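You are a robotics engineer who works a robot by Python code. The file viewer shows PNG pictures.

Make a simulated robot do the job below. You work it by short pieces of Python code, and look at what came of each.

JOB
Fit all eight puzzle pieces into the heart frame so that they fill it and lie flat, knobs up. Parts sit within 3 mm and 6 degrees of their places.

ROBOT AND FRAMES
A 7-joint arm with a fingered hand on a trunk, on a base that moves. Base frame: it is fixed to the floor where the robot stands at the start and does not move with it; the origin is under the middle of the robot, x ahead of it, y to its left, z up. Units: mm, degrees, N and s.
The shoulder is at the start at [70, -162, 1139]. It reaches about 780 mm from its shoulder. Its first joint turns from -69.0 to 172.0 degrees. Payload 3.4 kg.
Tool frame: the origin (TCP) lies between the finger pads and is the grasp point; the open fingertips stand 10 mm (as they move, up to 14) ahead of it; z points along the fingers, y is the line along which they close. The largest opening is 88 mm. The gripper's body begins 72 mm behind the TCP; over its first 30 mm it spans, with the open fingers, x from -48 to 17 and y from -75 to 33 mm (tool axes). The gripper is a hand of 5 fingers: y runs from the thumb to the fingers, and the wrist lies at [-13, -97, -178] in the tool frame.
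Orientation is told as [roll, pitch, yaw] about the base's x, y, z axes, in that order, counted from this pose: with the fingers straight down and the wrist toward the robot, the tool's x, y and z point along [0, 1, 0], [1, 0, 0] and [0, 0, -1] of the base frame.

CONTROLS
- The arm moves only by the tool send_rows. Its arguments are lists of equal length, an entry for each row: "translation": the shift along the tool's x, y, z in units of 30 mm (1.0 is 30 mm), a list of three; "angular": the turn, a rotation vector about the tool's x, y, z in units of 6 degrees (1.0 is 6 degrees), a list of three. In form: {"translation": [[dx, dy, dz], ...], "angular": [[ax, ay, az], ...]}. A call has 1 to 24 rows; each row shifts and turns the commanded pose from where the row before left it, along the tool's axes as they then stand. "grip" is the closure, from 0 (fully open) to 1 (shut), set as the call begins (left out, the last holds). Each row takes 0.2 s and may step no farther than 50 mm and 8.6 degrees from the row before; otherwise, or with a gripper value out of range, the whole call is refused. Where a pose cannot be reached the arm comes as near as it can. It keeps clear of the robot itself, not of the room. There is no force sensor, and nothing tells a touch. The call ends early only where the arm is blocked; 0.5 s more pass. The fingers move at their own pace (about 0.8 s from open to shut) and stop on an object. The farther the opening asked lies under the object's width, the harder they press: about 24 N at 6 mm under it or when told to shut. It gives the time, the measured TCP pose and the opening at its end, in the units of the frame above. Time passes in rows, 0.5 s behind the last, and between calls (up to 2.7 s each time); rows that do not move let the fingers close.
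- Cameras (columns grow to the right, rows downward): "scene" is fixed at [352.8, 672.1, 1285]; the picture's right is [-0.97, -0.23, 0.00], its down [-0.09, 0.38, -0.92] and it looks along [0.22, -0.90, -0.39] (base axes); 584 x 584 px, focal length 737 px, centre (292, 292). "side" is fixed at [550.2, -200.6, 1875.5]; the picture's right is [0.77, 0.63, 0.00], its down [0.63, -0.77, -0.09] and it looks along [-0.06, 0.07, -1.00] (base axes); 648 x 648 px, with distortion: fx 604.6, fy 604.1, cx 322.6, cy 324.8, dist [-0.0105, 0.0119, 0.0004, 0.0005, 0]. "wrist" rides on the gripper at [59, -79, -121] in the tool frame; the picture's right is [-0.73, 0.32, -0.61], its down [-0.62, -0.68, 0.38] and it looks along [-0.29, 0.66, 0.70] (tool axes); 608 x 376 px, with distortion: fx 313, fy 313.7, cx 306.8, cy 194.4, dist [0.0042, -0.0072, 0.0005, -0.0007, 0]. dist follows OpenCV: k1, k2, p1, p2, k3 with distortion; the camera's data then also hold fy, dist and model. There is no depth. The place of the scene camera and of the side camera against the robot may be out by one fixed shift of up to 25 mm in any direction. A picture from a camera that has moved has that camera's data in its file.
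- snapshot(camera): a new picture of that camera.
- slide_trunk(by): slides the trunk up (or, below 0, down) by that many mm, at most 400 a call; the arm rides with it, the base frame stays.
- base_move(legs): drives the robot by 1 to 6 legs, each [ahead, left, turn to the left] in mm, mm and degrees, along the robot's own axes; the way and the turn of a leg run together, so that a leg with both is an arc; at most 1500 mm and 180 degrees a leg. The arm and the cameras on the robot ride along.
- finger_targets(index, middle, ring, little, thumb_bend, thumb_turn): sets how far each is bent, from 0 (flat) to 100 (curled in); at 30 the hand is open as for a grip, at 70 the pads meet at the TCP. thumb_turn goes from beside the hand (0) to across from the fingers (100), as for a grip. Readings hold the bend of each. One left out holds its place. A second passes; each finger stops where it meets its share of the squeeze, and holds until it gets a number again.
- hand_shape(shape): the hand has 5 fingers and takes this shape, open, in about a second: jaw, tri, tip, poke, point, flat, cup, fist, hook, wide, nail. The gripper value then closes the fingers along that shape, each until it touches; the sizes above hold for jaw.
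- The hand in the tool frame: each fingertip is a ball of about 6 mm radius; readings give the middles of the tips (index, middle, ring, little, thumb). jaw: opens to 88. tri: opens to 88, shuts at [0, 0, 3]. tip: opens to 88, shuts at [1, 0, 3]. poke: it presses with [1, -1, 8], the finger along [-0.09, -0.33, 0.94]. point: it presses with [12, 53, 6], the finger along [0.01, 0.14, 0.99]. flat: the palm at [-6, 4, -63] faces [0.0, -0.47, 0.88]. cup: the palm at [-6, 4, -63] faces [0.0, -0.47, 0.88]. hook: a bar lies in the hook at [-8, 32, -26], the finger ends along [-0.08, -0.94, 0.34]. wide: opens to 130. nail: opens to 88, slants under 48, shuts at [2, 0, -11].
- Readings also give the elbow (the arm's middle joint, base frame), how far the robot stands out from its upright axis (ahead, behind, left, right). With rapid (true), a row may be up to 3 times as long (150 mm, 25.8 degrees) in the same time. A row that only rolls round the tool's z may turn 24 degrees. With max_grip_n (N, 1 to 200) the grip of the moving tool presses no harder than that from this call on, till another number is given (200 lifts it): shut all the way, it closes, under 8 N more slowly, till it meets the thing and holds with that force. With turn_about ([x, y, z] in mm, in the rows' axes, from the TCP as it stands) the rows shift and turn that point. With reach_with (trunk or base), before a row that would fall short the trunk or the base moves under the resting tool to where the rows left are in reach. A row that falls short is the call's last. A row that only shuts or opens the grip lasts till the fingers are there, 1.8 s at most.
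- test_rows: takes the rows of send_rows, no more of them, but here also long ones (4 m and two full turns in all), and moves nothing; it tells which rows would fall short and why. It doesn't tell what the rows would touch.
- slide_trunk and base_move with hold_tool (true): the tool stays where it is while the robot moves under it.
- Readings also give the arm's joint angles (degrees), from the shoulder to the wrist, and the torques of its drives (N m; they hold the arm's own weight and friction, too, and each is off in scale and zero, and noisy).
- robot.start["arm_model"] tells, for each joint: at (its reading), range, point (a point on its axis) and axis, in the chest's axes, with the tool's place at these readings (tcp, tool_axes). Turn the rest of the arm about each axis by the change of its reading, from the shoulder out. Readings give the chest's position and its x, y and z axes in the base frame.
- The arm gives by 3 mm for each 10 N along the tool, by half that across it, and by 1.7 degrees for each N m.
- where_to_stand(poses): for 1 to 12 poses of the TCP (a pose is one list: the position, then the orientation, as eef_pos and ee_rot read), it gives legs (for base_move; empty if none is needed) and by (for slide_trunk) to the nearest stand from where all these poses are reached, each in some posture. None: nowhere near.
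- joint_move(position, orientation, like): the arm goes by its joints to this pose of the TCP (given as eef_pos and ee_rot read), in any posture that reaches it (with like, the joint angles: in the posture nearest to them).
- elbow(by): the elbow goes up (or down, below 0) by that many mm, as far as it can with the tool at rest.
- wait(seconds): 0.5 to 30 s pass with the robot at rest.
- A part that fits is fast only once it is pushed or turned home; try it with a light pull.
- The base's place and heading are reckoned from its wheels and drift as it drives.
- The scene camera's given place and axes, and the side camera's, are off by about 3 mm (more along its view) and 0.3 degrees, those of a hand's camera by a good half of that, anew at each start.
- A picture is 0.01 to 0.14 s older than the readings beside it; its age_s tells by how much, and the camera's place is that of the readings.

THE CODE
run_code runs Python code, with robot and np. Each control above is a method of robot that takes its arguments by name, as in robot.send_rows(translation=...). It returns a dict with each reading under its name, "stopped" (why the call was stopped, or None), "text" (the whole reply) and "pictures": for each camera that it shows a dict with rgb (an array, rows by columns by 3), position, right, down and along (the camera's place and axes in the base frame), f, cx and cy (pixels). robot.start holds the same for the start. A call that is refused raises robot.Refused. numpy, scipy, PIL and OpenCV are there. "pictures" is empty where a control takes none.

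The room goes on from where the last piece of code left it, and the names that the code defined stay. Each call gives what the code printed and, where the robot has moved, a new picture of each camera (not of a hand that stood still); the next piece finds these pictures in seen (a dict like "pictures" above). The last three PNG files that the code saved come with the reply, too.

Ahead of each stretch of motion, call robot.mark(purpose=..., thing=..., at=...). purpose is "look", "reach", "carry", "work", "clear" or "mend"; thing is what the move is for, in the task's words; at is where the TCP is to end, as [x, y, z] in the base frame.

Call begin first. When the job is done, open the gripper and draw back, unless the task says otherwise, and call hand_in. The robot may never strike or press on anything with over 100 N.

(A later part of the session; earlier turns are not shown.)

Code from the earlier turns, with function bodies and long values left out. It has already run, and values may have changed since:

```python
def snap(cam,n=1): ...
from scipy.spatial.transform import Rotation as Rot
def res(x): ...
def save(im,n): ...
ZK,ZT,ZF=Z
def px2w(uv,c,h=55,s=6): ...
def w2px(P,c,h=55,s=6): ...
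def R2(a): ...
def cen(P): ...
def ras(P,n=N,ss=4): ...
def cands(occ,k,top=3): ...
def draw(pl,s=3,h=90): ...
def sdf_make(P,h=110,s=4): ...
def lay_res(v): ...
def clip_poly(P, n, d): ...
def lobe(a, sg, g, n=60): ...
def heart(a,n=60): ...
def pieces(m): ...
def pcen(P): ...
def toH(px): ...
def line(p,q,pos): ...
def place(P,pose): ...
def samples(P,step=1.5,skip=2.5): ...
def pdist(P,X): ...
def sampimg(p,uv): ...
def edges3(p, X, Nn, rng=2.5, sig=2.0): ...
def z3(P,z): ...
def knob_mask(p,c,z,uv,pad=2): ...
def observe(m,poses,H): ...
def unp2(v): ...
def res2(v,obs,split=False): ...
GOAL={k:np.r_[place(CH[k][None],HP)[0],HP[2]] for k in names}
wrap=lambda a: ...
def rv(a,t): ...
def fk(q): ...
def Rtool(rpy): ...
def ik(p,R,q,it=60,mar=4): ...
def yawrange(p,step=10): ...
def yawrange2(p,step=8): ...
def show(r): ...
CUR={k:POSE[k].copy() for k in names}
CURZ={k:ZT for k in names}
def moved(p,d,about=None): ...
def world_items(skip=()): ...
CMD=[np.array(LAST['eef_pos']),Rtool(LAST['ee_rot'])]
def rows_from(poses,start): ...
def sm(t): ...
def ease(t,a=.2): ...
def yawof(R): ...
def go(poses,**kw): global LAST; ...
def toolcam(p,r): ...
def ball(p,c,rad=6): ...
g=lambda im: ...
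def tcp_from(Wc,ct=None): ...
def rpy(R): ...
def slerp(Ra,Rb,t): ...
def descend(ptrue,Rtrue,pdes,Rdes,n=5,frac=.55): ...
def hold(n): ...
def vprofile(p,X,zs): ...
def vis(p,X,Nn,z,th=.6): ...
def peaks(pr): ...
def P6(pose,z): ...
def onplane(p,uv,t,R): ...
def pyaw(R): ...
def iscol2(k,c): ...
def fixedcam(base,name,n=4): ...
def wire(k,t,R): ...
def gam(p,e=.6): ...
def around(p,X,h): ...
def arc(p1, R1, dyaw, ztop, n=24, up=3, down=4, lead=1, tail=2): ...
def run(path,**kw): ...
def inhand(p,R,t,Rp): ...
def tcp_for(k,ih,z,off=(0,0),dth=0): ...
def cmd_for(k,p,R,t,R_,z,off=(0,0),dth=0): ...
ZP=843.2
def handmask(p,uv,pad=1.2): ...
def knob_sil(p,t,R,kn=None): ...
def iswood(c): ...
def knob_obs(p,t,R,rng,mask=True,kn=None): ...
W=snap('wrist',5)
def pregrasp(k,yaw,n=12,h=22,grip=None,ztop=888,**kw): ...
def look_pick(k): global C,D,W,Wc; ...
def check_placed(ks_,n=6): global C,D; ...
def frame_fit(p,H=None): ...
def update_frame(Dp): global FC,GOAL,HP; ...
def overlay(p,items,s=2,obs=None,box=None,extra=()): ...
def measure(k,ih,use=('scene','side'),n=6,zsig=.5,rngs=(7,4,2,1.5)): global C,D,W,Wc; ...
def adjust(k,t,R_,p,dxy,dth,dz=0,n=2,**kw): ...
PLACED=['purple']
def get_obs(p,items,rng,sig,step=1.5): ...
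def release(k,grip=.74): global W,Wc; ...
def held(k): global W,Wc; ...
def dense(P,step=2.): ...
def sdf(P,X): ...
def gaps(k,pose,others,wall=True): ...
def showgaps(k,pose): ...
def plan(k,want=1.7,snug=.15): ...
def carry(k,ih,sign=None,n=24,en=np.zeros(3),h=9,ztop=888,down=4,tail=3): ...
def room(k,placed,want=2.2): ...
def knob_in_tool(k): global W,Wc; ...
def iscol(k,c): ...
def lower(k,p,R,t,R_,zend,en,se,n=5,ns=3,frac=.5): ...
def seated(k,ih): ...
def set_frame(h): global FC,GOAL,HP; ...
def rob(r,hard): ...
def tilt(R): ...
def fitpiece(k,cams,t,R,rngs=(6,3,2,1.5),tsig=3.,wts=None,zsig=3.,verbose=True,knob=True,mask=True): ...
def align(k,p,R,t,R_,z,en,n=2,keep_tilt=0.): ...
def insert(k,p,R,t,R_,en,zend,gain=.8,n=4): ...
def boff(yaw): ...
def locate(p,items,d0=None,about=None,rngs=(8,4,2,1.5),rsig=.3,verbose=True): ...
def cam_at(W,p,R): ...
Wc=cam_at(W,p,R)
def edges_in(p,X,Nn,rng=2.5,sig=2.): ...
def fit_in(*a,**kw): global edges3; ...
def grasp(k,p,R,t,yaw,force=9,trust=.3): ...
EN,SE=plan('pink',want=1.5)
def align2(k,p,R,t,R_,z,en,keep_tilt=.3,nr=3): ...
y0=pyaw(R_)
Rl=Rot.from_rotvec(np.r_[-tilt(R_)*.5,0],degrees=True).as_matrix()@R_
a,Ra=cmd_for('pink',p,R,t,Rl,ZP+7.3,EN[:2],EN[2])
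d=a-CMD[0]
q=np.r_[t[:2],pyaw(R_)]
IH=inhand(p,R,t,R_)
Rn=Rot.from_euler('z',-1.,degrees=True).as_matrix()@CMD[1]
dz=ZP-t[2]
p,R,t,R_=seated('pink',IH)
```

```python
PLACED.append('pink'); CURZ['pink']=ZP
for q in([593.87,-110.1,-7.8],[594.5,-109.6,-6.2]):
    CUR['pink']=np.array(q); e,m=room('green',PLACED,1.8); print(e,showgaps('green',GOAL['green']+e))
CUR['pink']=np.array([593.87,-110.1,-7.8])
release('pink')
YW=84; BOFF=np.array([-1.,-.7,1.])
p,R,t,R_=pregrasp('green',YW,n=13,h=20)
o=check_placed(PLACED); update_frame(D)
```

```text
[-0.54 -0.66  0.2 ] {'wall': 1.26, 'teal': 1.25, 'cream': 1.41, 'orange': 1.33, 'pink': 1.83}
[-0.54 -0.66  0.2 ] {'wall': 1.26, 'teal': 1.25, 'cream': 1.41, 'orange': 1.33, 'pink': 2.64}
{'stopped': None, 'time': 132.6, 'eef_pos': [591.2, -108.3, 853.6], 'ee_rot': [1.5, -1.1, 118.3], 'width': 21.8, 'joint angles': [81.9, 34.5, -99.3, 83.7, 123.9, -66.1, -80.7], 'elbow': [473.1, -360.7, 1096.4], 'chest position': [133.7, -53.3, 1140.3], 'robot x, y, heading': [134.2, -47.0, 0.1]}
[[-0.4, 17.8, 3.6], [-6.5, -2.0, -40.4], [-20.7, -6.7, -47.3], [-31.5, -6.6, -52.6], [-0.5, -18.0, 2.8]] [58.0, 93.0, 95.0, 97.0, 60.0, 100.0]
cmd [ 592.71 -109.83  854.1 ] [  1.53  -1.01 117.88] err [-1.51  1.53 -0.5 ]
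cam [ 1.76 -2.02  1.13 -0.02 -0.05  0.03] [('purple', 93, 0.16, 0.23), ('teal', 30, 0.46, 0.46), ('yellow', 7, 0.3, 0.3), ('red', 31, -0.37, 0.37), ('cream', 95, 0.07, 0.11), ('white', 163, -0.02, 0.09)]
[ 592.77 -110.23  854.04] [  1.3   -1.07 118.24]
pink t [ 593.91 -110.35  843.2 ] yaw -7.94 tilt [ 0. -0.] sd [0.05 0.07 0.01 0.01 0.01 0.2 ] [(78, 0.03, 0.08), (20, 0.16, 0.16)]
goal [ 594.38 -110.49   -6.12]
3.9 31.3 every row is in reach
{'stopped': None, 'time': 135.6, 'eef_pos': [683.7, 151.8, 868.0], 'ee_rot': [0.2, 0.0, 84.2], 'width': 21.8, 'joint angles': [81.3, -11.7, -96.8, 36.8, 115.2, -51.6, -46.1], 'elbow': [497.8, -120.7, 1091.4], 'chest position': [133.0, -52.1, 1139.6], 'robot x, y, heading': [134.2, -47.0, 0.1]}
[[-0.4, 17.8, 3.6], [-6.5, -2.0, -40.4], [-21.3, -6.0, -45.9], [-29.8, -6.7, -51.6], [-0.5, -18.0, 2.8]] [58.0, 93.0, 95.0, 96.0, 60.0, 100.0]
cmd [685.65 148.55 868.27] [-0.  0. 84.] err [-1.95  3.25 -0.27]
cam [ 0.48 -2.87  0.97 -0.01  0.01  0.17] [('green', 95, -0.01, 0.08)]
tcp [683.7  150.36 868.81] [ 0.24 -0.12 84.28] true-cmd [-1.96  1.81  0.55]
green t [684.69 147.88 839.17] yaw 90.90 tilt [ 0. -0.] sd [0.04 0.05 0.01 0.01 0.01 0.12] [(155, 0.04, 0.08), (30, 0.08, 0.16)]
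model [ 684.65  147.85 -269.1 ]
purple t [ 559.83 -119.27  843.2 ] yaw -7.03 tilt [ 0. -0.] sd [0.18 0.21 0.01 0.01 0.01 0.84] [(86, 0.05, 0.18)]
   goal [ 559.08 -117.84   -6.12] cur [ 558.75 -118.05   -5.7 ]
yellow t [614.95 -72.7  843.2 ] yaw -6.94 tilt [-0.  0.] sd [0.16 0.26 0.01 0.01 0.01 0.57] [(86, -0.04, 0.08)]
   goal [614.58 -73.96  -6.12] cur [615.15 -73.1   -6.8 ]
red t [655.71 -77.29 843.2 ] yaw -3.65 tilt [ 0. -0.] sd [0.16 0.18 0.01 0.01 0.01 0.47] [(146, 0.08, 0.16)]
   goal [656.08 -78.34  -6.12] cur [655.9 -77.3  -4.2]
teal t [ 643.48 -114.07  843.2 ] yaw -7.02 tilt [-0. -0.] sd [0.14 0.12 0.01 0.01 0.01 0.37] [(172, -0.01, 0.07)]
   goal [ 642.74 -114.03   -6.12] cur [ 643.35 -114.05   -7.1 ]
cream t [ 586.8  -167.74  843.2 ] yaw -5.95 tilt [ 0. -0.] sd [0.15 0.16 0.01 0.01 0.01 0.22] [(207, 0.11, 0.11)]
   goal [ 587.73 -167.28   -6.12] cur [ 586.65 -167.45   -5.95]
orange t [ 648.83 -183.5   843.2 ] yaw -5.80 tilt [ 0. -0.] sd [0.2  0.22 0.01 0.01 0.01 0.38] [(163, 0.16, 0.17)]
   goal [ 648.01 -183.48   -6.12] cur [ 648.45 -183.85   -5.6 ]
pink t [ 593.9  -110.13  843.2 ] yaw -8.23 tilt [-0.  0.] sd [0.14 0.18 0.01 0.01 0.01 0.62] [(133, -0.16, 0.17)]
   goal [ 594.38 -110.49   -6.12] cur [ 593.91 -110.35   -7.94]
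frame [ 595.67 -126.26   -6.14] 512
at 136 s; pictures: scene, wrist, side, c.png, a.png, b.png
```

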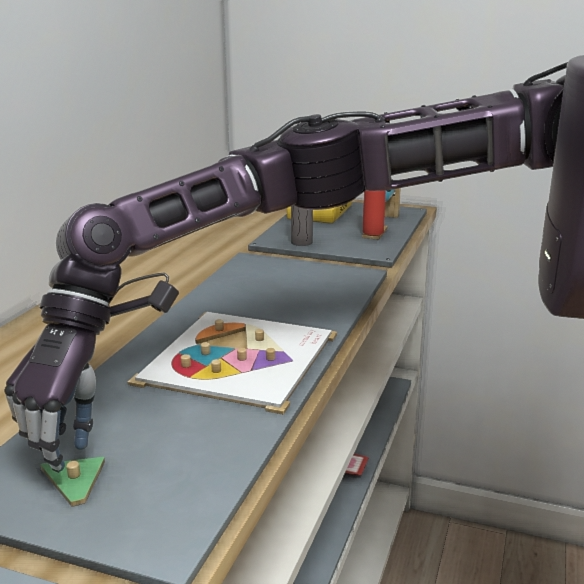

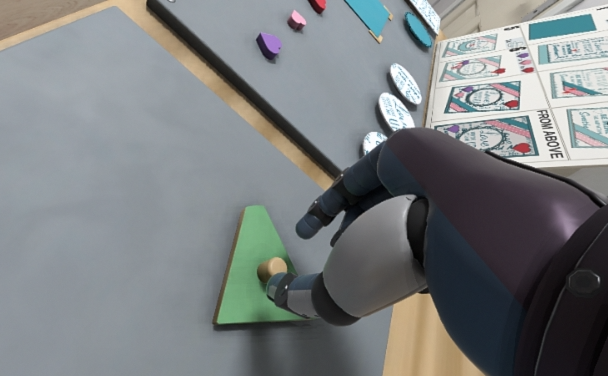

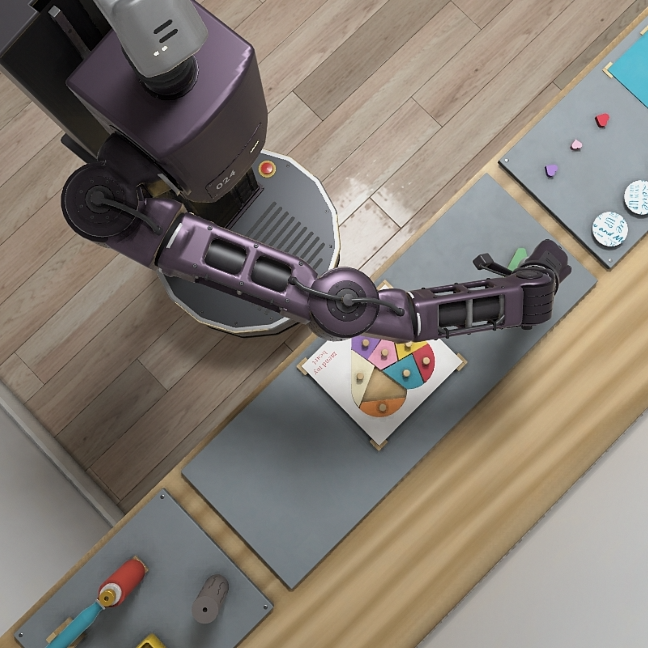

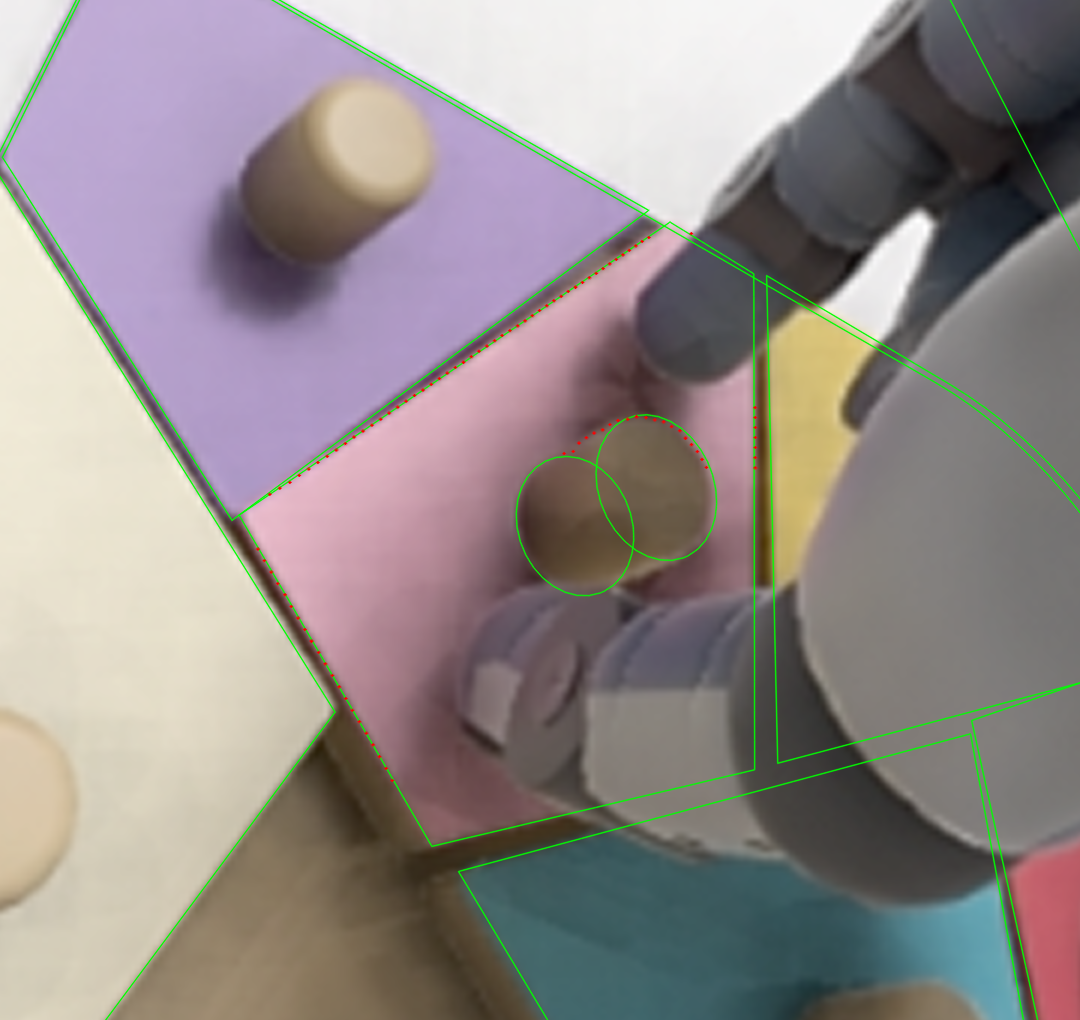

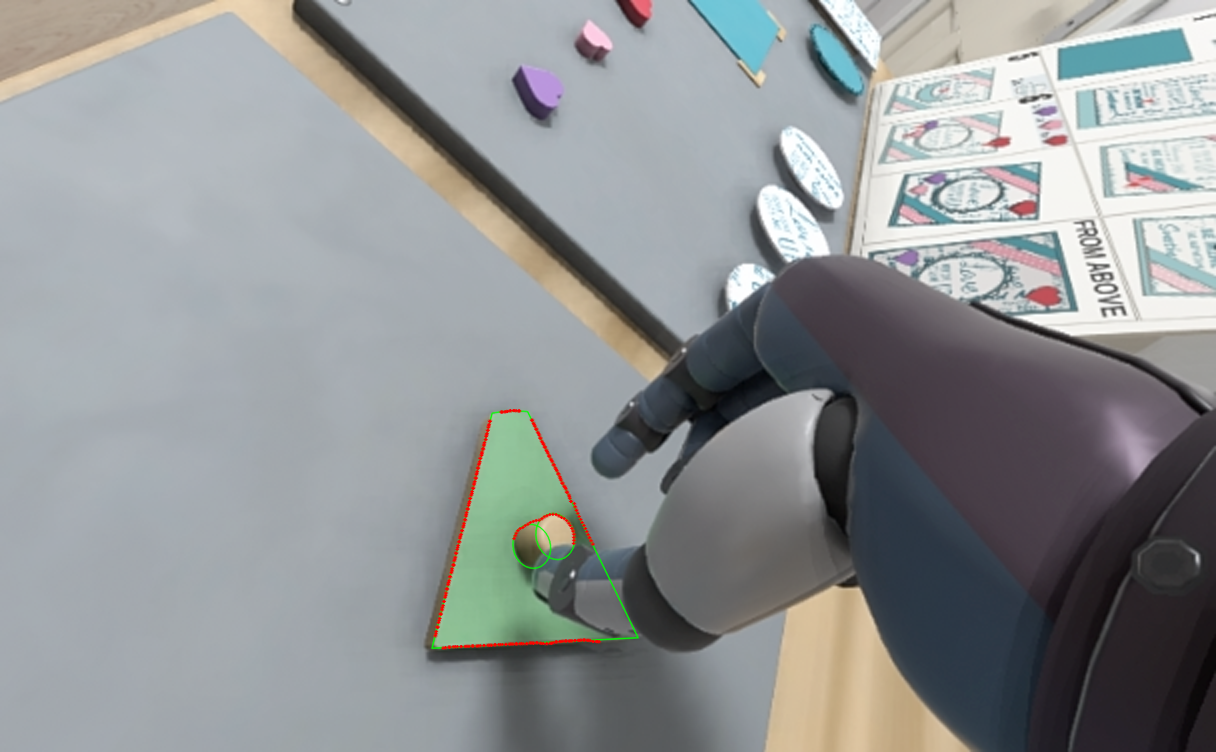

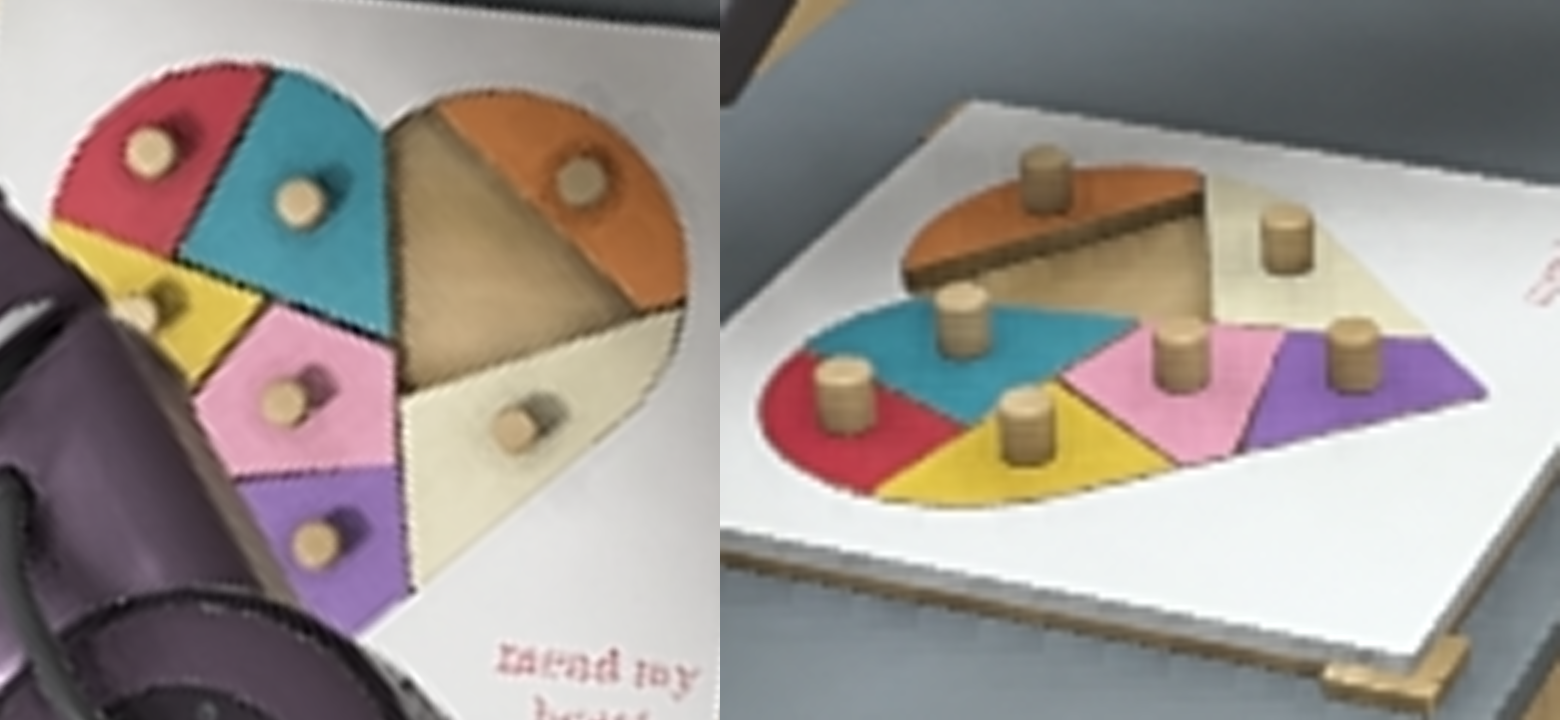

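```python
_kit=knob_in_tool
def knob_in_tool(k):
    global PK
    v,p,R=_kit(k); PK=(p,R); return v,p,R
def held(k):
    global W,Wc
    W=snap('wrist',6); p,R=PK; Wc=cam_at(W,p,R); sampimg(Wc,np.zeros((1,2)))
    t,R_,ob=fitpiece(k,[Wc],*P6(CUR[k],ZT+.2),tsig=1.5,zsig=.4,rngs=(9,5,3,2,1.5)); print('in hand',inhand(p,R,t,R_)[0])
    save(overlay(gam(Wc,.7),[],6,[(0,0,0,ob[0][0])],(190,175,370,345),wire(k,t,R_)[:3]),'a.png')
    return p,R,t,R_
KOFF=np.array([-.2,.3,0])
p,R,t,R_=grasp('green',p,R,t,YW,trust=.7)
```

```text
0.2 7.0 every row is in reach
{'stopped': None, 'time': 136.9, 'eef_pos': [683.6, 146.6, 849.1], 'ee_rot': [-0.4, 0.2, 84.2], 'width': 21.8, 'joint angles': [79.2, -11.4, -97.1, 36.6, 113.7, -50.1, -47.1], 'elbow': [493.2, -126.0, 1082.9], 'chest position': [133.0, -52.2, 1139.6], 'robot x, y, heading': [134.2, -47.0, 0.1]}
[[-0.4, 17.8, 3.6], [-6.5, -2.0, -40.4], [-21.3, -6.0, -45.9], [-29.8, -6.7, -51.6], [-0.5, -18.0, 2.8]] [58.0, 93.0, 95.0, 96.0, 60.0, 100.0]
cmd [685.71 146.61 848.61] [-0.24  0.12 83.72] err [-2.11 -0.01  0.49]
knob in tool [-1.23  1.58  3.22] tcp [683.3  146.51 849.88] [-0.5   0.13 84.22] true-cmd [-2.4  -0.11  1.27]
{'stopped': None, 'time': 137.3, 'eef_pos': [683.6, 148.0, 849.7], 'ee_rot': [-0.3, 0.2, 84.0], 'width': 21.7, 'joint angles': [78.9, -12.3, -96.6, 34.5, 114.1, -50.8, -48.3], 'elbow': [493.8, -120.6, 1082.1], 'chest position': [132.8, -52.0, 1139.6], 'robot x, y, heading': [134.2, -47.0, 0.1]}
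[[0.1, 16.4, 4.2], [-6.5, -2.0, -40.4], [-21.3, -6.0, -45.9], [-29.8, -6.7, -51.6], [-0.5, -18.0, 2.8]] [59.0, 93.0, 95.0, 96.0, 60.0, 100.0]
cmd [686.4  147.31 848.24] [-0.24  0.12 83.72] err [-2.8   0.69  1.46]
knob in tool [0.35 0.45 2.52] tcp [684.99 147.42 849.19] [-0.22  0.14 84.16] true-cmd [-1.41  0.1   0.94]
{'stopped': None, 'time': 137.6, 'eef_pos': [683.6, 148.1, 849.6], 'ee_rot': [-0.3, 0.2, 84.1], 'width': 21.7, 'joint angles': [78.9, -12.3, -96.6, 34.6, 114.1, -50.7, -48.3], 'elbow': [493.8, -120.6, 1082.1], 'chest position': [132.9, -52.2, 1139.6], 'robot x, y, heading': [134.2, -47.0, 0.1]}
[[0.1, 16.4, 4.2], [-6.5, -2.0, -40.4], [-21.3, -6.0, -45.9], [-29.8, -6.7, -51.6], [-0.5, -18.0, 2.8]] [59.0, 93.0, 95.0, 96.0, 60.0, 100.0]
cmd [686.07 147.35 848.24] [-0.24  0.12 83.72] err [-2.47  0.75  1.36]
knob in tool [0.35 0.43 2.5 ] tcp [684.99 147.45 849.17] [-0.26  0.11 84.2 ] true-cmd [-1.08  0.1   0.93]
{'stopped': None, 'time': 138.3, 'eef_pos': [685.0, 148.6, 847.7], 'ee_rot': [-0.3, 0.3, 84.1], 'width': 24.9, 'joint angles': [78.9, -12.4, -96.6, 34.5, 114.0, -50.7, -48.3], 'elbow': [489.6, -118.5, 1077.6], 'chest position': [132.9, -52.2, 1139.6], 'robot x, y, heading': [134.2, -47.0, 0.1]}
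[[0.0, 16.7, 3.0], [-6.5, -2.0, -40.4], [-21.3, -6.0, -45.9], [-29.8, -6.7, -51.6], [-0.5, -18.0, 2.8]] [60.0, 93.0, 95.0, 96.0, 60.0, 100.0]
cmd [685.74 147.38 848.24] [-0.24  0.12 83.72] err [-0.74  1.22 -0.54]
knob in tool [ 0.06 -0.25  1.98] tcp [684.78 148.11 848.65] [-0.37  0.13 84.34] true-cmd [-0.96  0.73  0.41]
{'stopped': None, 'time': 139.7, 'eef_pos': [684.9, 148.1, 848.1], 'ee_rot': [-0.3, 0.2, 84.1], 'width': 5.7, 'joint angles': [78.9, -12.4, -96.6, 34.6, 114.0, -50.7, -48.2], 'elbow': [495.1, -118.6, 1079.8], 'chest position': [132.7, -52.6, 1139.6], 'robot x, y, heading': [134.2, -47.0, 0.0]}
[[0.9, 8.1, 4.2], [-7.2, -3.0, -43.9], [-21.2, -6.0, -48.7], [-29.6, -7.6, -54.2], [0.0, -10.7, 1.5]] [67.0, 95.0, 97.0, 98.0, 66.0, 100.0]
cmd [685.74 147.38 848.24] [-0.24  0.12 83.72] err [-0.84  0.72 -0.14]
green t [684.52 147.01 839.4 ] yaw 91.62 tilt [-0.7  -0.27] sd [0.13 0.13 0.26 0.32 0.49 0.18] [(135, 0.02, 0.13), (28, 0.04, 0.08)]
in hand [ 0.21 -1.1   9.25]
at 140 s; pictures: scene, wrist, side, a.png
```

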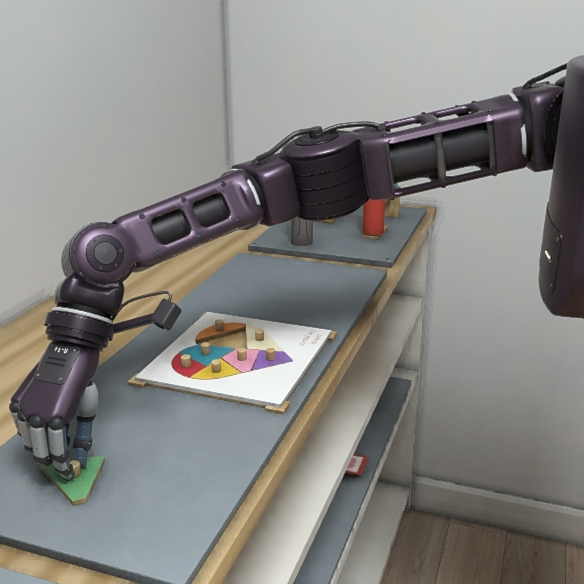

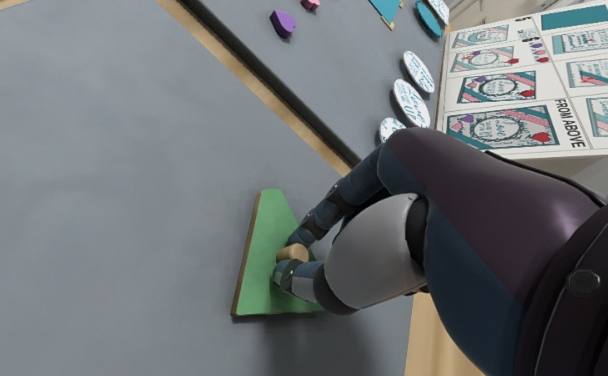

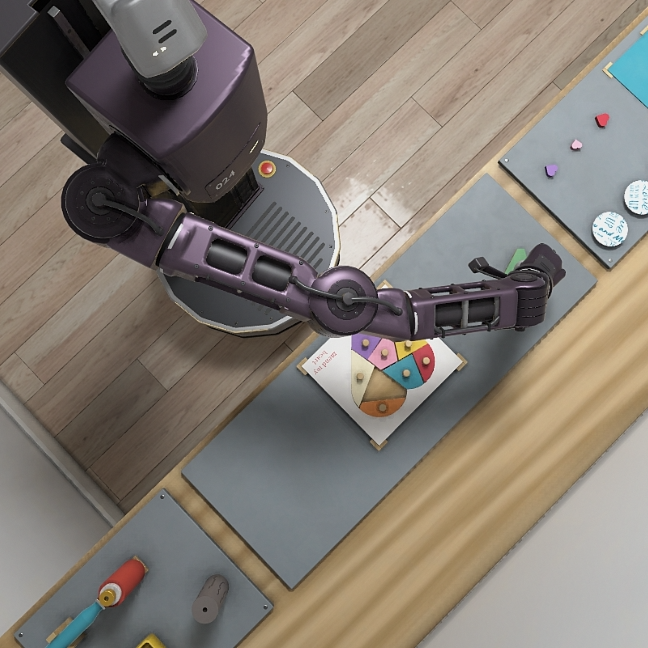

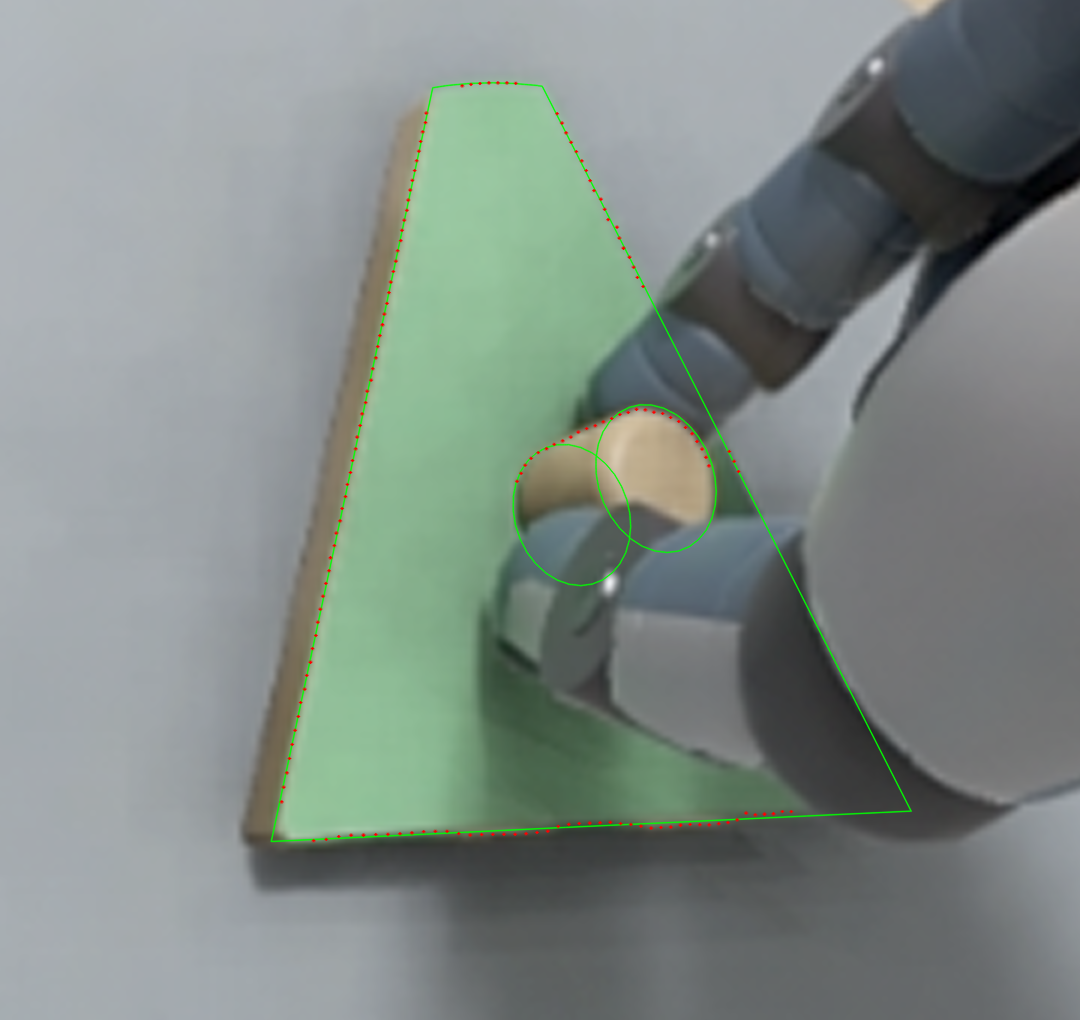

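```python
CUR['pink']=np.array([593.9,-110.25,-8.0]); CUR['orange']=np.array([648.55,-183.7,-5.7]); CUR['teal']=np.array([643.42,-114.05,-7.0])
EN,m=room('green',PLACED,1.8); print(EN,showgaps('green',GOAL['green']+EN))
Rl=Rot.from_euler('z',pyaw(R_),degrees=True).as_matrix(); IH=inhand(p,R,t,Rl)
carry('green',IH,-1,en=EN+[0,0,2.5],n=19,tail=3,h=12,down=4)
p,R,t,R_=measure('green',IH,rngs=(9,5,3,2,1.5),zsig=.8); q=np.r_[t[:2],pyaw(R_)]; print('want',GOAL['green']+EN,showgaps('green',q))
```

```text
[-0.5  -0.72  0.2 ] {'wall': 1.25, 'teal': 1.28, 'cream': 1.42, 'orange': 1.37, 'pink': 1.62}
[ 630.16 -157.96  864.45] [ -0.37   0.13 -10.72] -94.43465673124811
7.9 26.0 every row is in reach
{'stopped': None, 'time': 144.0, 'eef_pos': [629.8, -160.4, 863.2], 'ee_rot': [-0.5, 0.2, -10.5], 'width': 6.0, 'joint angles': [98.5, 36.3, -121.7, 117.3, 43.9, -70.0, 107.4], 'elbow': [467.3, -373.5, 1160.2], 'chest position': [133.8, -54.4, 1137.8], 'robot x, y, heading': [134.2, -47.0, 0.1]}
[[0.9, 9.2, 4.1], [-7.1, -2.5, -46.6], [-21.0, -3.6, -54.0], [-30.9, -4.5, -56.9], [2.1, -11.0, 3.3]] [66.0, 99.0, 100.0, 100.0, 67.0, 100.0]
cmd [ 629.76 -158.97  863.55] [ -0.37   0.13 -10.72] err [ 0.04 -1.43 -0.35]
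cam [1.02 1.54 1.06 0.16 0.38 0.07] [('pink', 98, -0.04, 0.15), ('purple', 42, 0.4, 0.4), ('teal', 116, 0.33, 0.34), ('yellow', 104, 0.2, 0.35), ('red', 92, -0.3, 0.57), ('cream', 53, -0.02, 0.23), ('orange', 5, -0.35, 0.35), ('white', 164, 0.14, 0.22)]
tcp [ 629.62 -159.4   864.43] [ -0.39   0.51 -10.49] true-cmd [-0.13 -0.43  0.88]
predicted [ 628.49 -159.04  855.19] -3.21
green t [ 629.65 -159.54  853.99] yaw -12.31 tilt [ 0.28 -0.26] sd [0.12 0.15 0.3  0.4  0.3  0.13] [(144, -0.01, 0.19), (28, -0.1, 0.1)]
green t [ 629.83 -159.79  853.44] yaw -12.31 tilt [-0.01 -0.53] sd [0.09 0.11 0.23 0.39 0.27 0.13] [(143, 0.05, 0.19), (147, 0.15, 0.26), (28, -0.01, 0.08)]
goal [ 629.59 -156.89   -6.14] in hand [-0.27  0.37 10.99]
want [ 629.09 -157.61   -5.94] {'wall': 1.52, 'teal': 2.29, 'cream': -2.21, 'orange': -4.14, 'pink': 0.81}
at 144 s; pictures: scene, wrist, side, a.png, b.png
```

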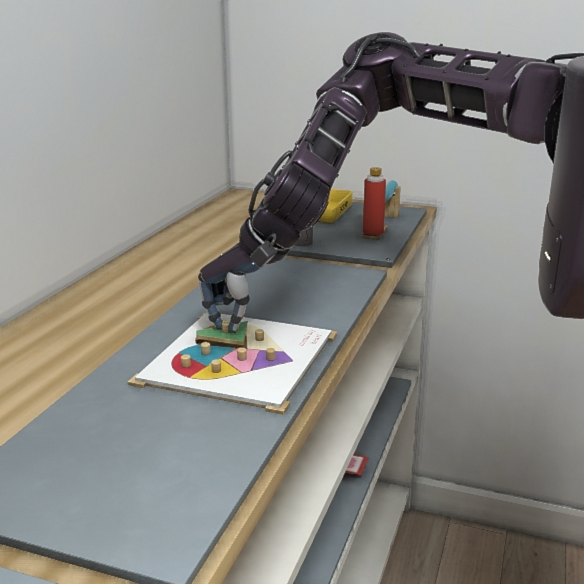

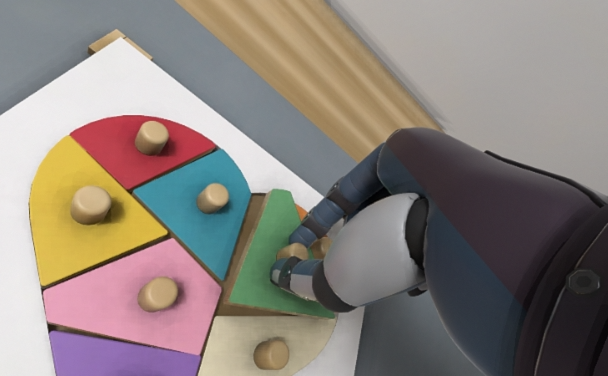

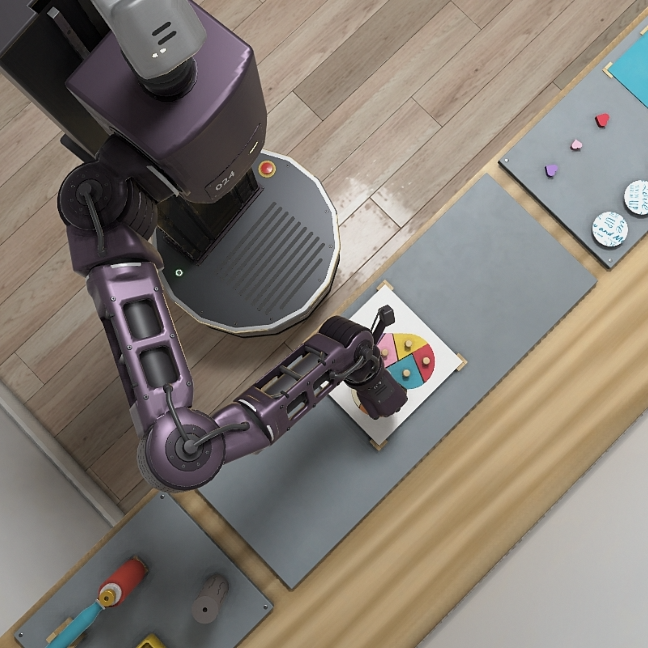

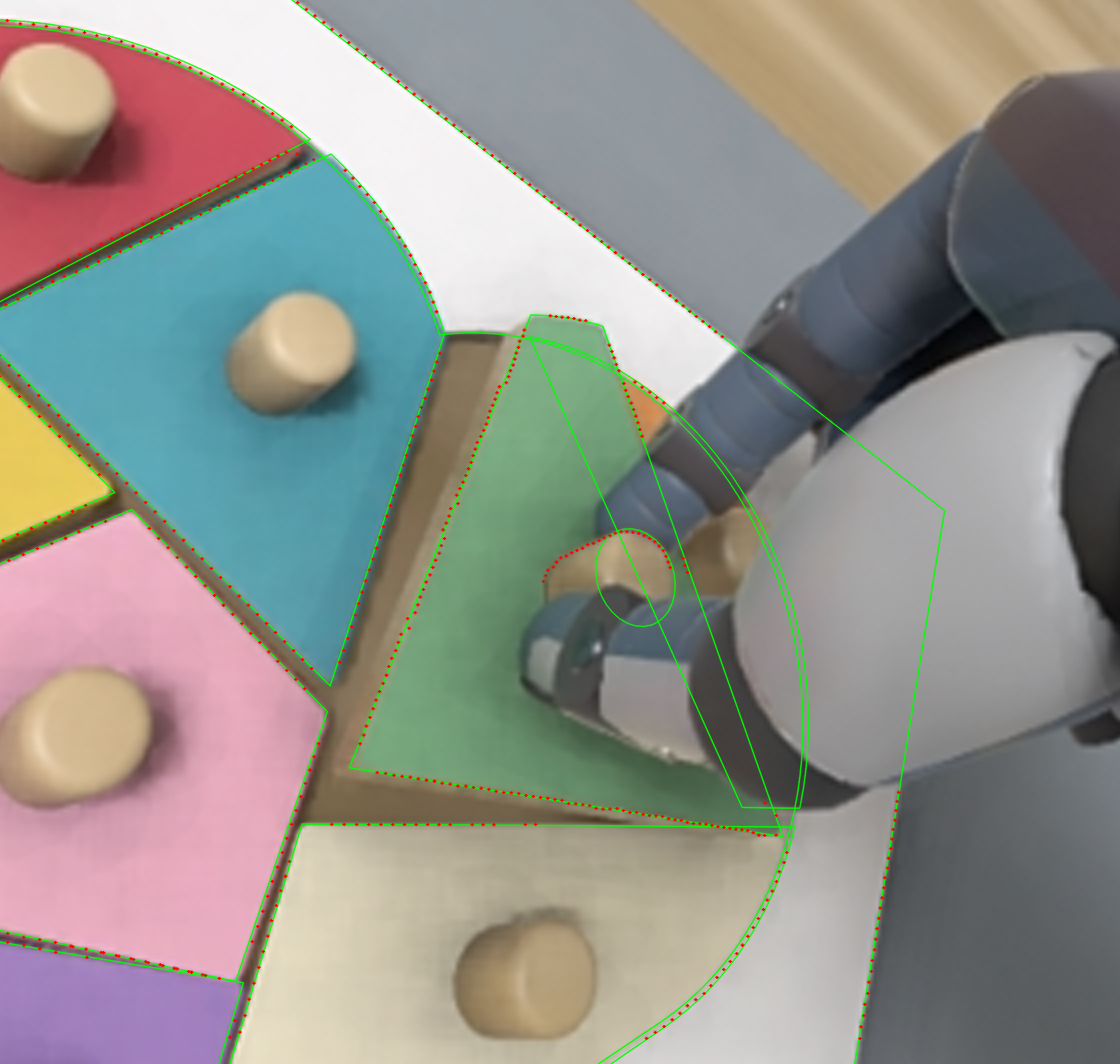

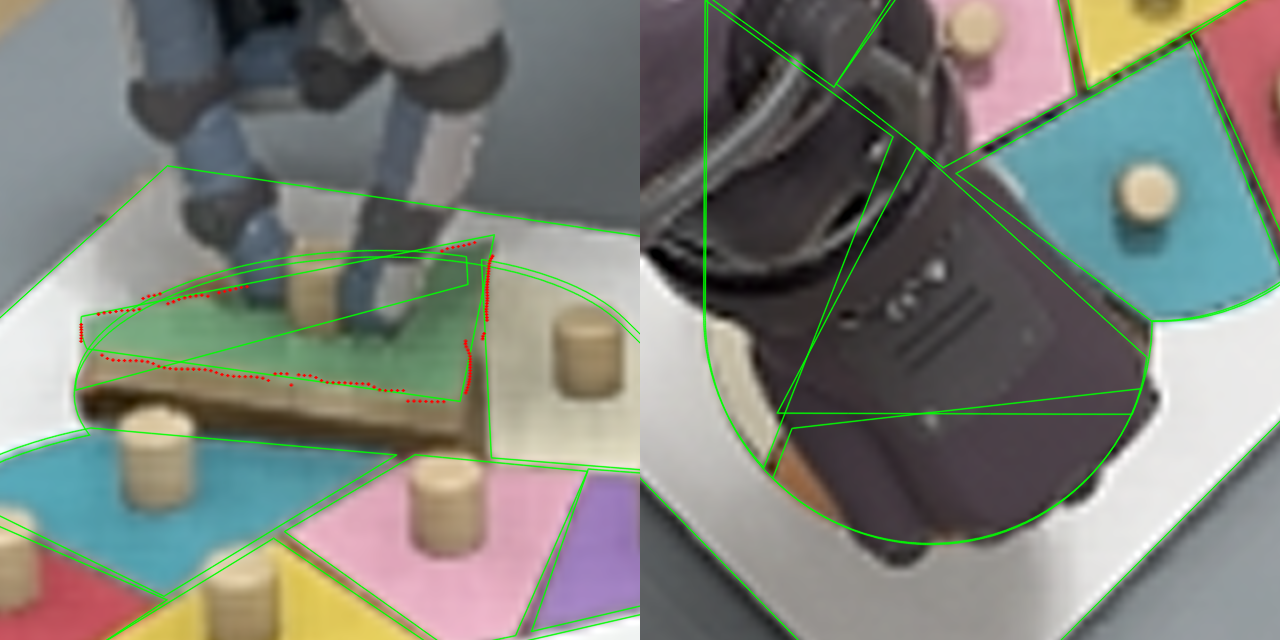

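```python
IH=inhand(p,R,t+[-.1,.1,.25],R_)
align2('green',p,R,t+[-.1,.1,.25],R_,ZP+7.6,EN+[0,0,-1.],nr=2)
p,R,t,R_=measure('green',IH,rngs=(8,5,3,2,1.5)); q=np.r_[t[:2],pyaw(R_)]; print('want',GOAL['green']+EN,showgaps('green',q))
```

```text
2.7 1.6 every row is in reach
{'stopped': None, 'time': 145.3, 'eef_pos': [627.4, -157.3, 860.3], 'ee_rot': [-0.6, 0.7, -5.2], 'width': 6.0, 'joint angles': [98.4, 37.2, -122.2, 117.3, 43.0, -66.2, 102.7], 'elbow': [459.6, -381.6, 1161.9], 'chest position': [133.8, -54.4, 1137.8], 'robot x, y, heading': [134.2, -47.0, 0.1]}
[[0.9, 9.2, 4.1], [-7.1, -2.5, -46.6], [-21.0, -5.7, -52.8], [-30.9, -4.5, -56.9], [0.4, -11.4, 3.2]] [66.0, 99.0, 100.0, 100.0, 67.0, 100.0]
cmd [ 629.15 -156.89  860.66] [-0.43  0.5  -5.35] err [-1.75 -0.41 -0.36]
cam [1.53 0.08 1.61 0.23 0.4  0.08] [('pink', 98, -0.09, 0.17), ('purple', 51, 0.5, 0.5), ('teal', 111, 0.3, 0.33), ('yellow', 104, 0.19, 0.34), ('red', 92, -0.27, 0.5), ('cream', 39, -0.26, 0.31), ('orange', 24, -0.28, 0.41), ('white', 169, 0.17, 0.23)]
tcp [ 628.35 -156.42  860.96] [-0.49  0.98 -5.09] true-cmd [-0.8   0.47  0.3 ]
predicted [ 628.4  -156.71  850.21] -6.91
green t [ 627.8  -157.47  850.97] yaw 1.12 tilt [-1.06 -0.28] sd [0.19 0.16 0.34 0.54 0.42 0.24] [(101, 0.05, 0.14), (24, 0.17, 0.17)]
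green t [ 628.35 -157.9   850.07] yaw 1.41 tilt [-1.8 -0.9] sd [0.11 0.11 0.21 0.5  0.33 0.2 ] [(111, 0.02, 0.14), (132, -0.04, 0.16), (24, 0.13, 0.14)]
goal [ 629.59 -156.89   -6.14] in hand [-1.38  0.32 10.9 ]
want [ 629.09 -157.61   -5.94] {'wall': 1.64, 'teal': -2.52, 'cream': -2.73, 'orange': -2.74, 'pink': 4.18}
at 145 s; pictures: scene, wrist, side, a.png, b.png
```

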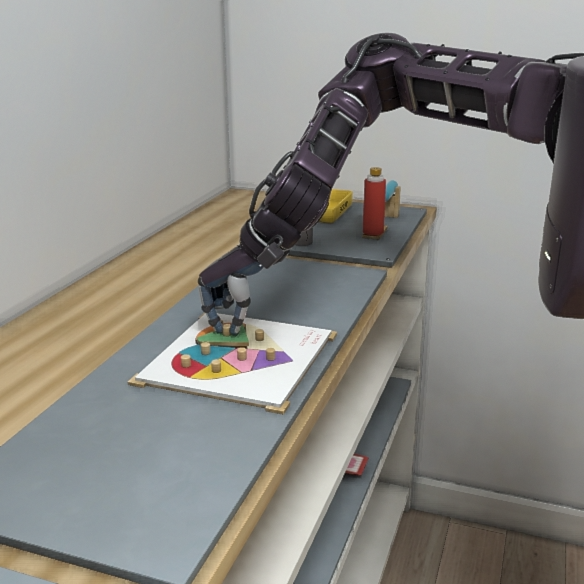

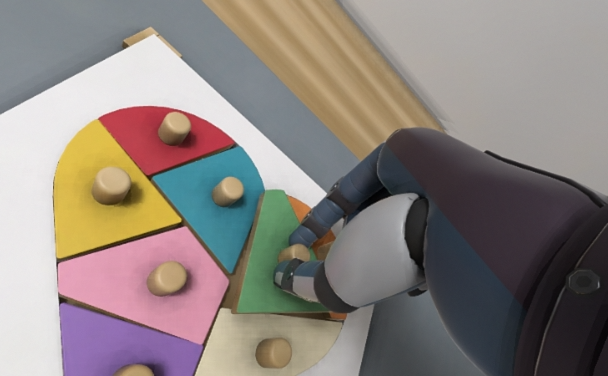

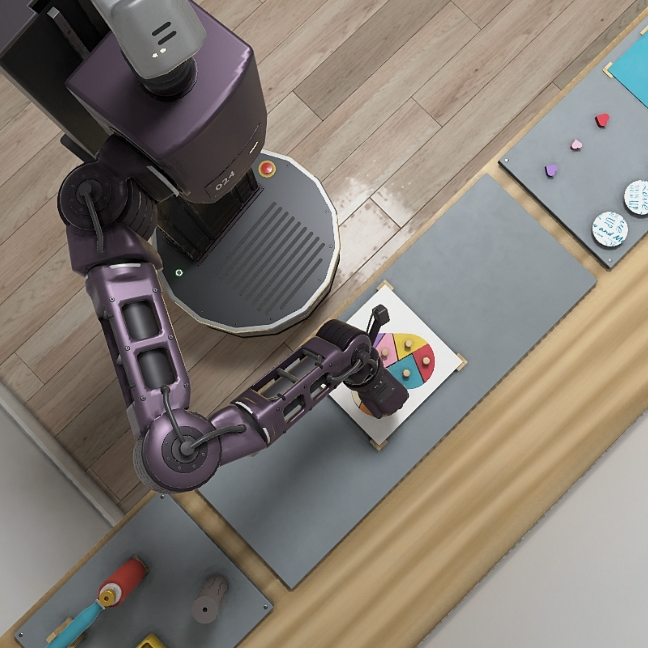

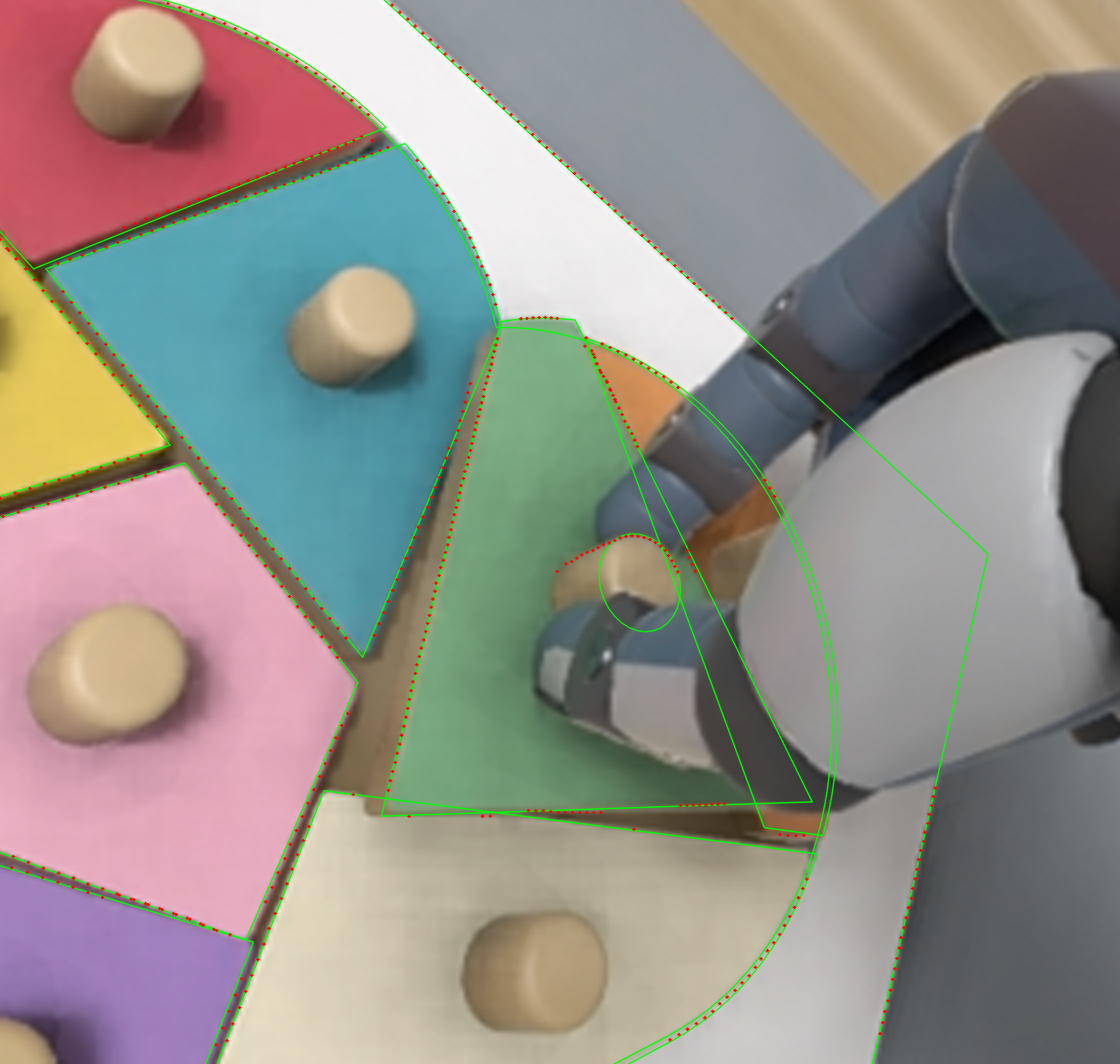

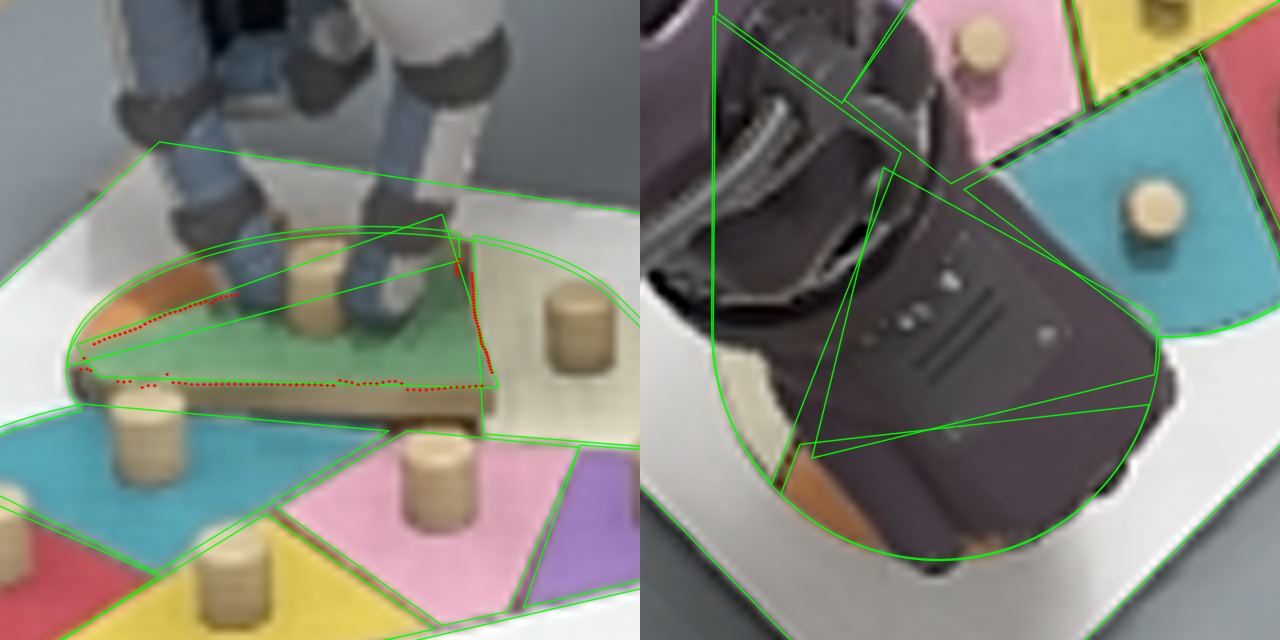

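```python
IH=inhand(p,R,t,R_); p,R,t,R_=measure('green',IH,rngs=(4,2,1.5))
print(p,yawof(R),t,pyaw(R_),tilt(R_))
print(GOAL['green'],EN,CMD)
```

```text
cam [1.54 0.08 1.61 0.23 0.4  0.08] [('pink', 98, -0.09, 0.17), ('purple', 51, 0.51, 0.51), ('teal', 111, 0.3, 0.34), ('yellow', 104, 0.19, 0.34), ('red', 92, -0.27, 0.5), ('cream', 38, -0.28, 0.31), ('orange', 24, -0.28, 0.41), ('white', 169, 0.17, 0.23)]
tcp [ 628.36 -156.42  860.96] [-0.49  0.98 -5.09] true-cmd [-0.8   0.48  0.3 ]
predicted [ 628.35 -157.9   850.07] 1.41
green t [ 627.86 -157.56  850.86] yaw 1.22 tilt [-1.38 -0.5 ] sd [0.19 0.16 0.34 0.55 0.43 0.24] [(103, 0.01, 0.12), (24, 0.21, 0.21)]
green t [ 628.39 -157.94  850.03] yaw 1.47 tilt [-2.02 -1.02] sd [0.1  0.1  0.21 0.52 0.32 0.19] [(114, -0.01, 0.13), (131, -0.03, 0.16), (23, 0.13, 0.13)]
goal [ 629.59 -156.89   -6.14] in hand [-1.42  0.35 10.94]
[ 628.36 -156.42  860.96] -5.086178365726746 [ 628.39 -157.94  850.03] 1.4697988406944802 [-2.02 -1.02]
[ 629.59 -156.89   -6.14] [-0.5  -0.72  0.2 ] [array([ 629.15, -156.89,  860.66]), array([[ 0.09,  1.  , -0.01],
       [ 1.  , -0.09, -0.01],
       [-0.01, -0.01, -1.  ]])]
at 145 s; pictures: a.png, b.png
```

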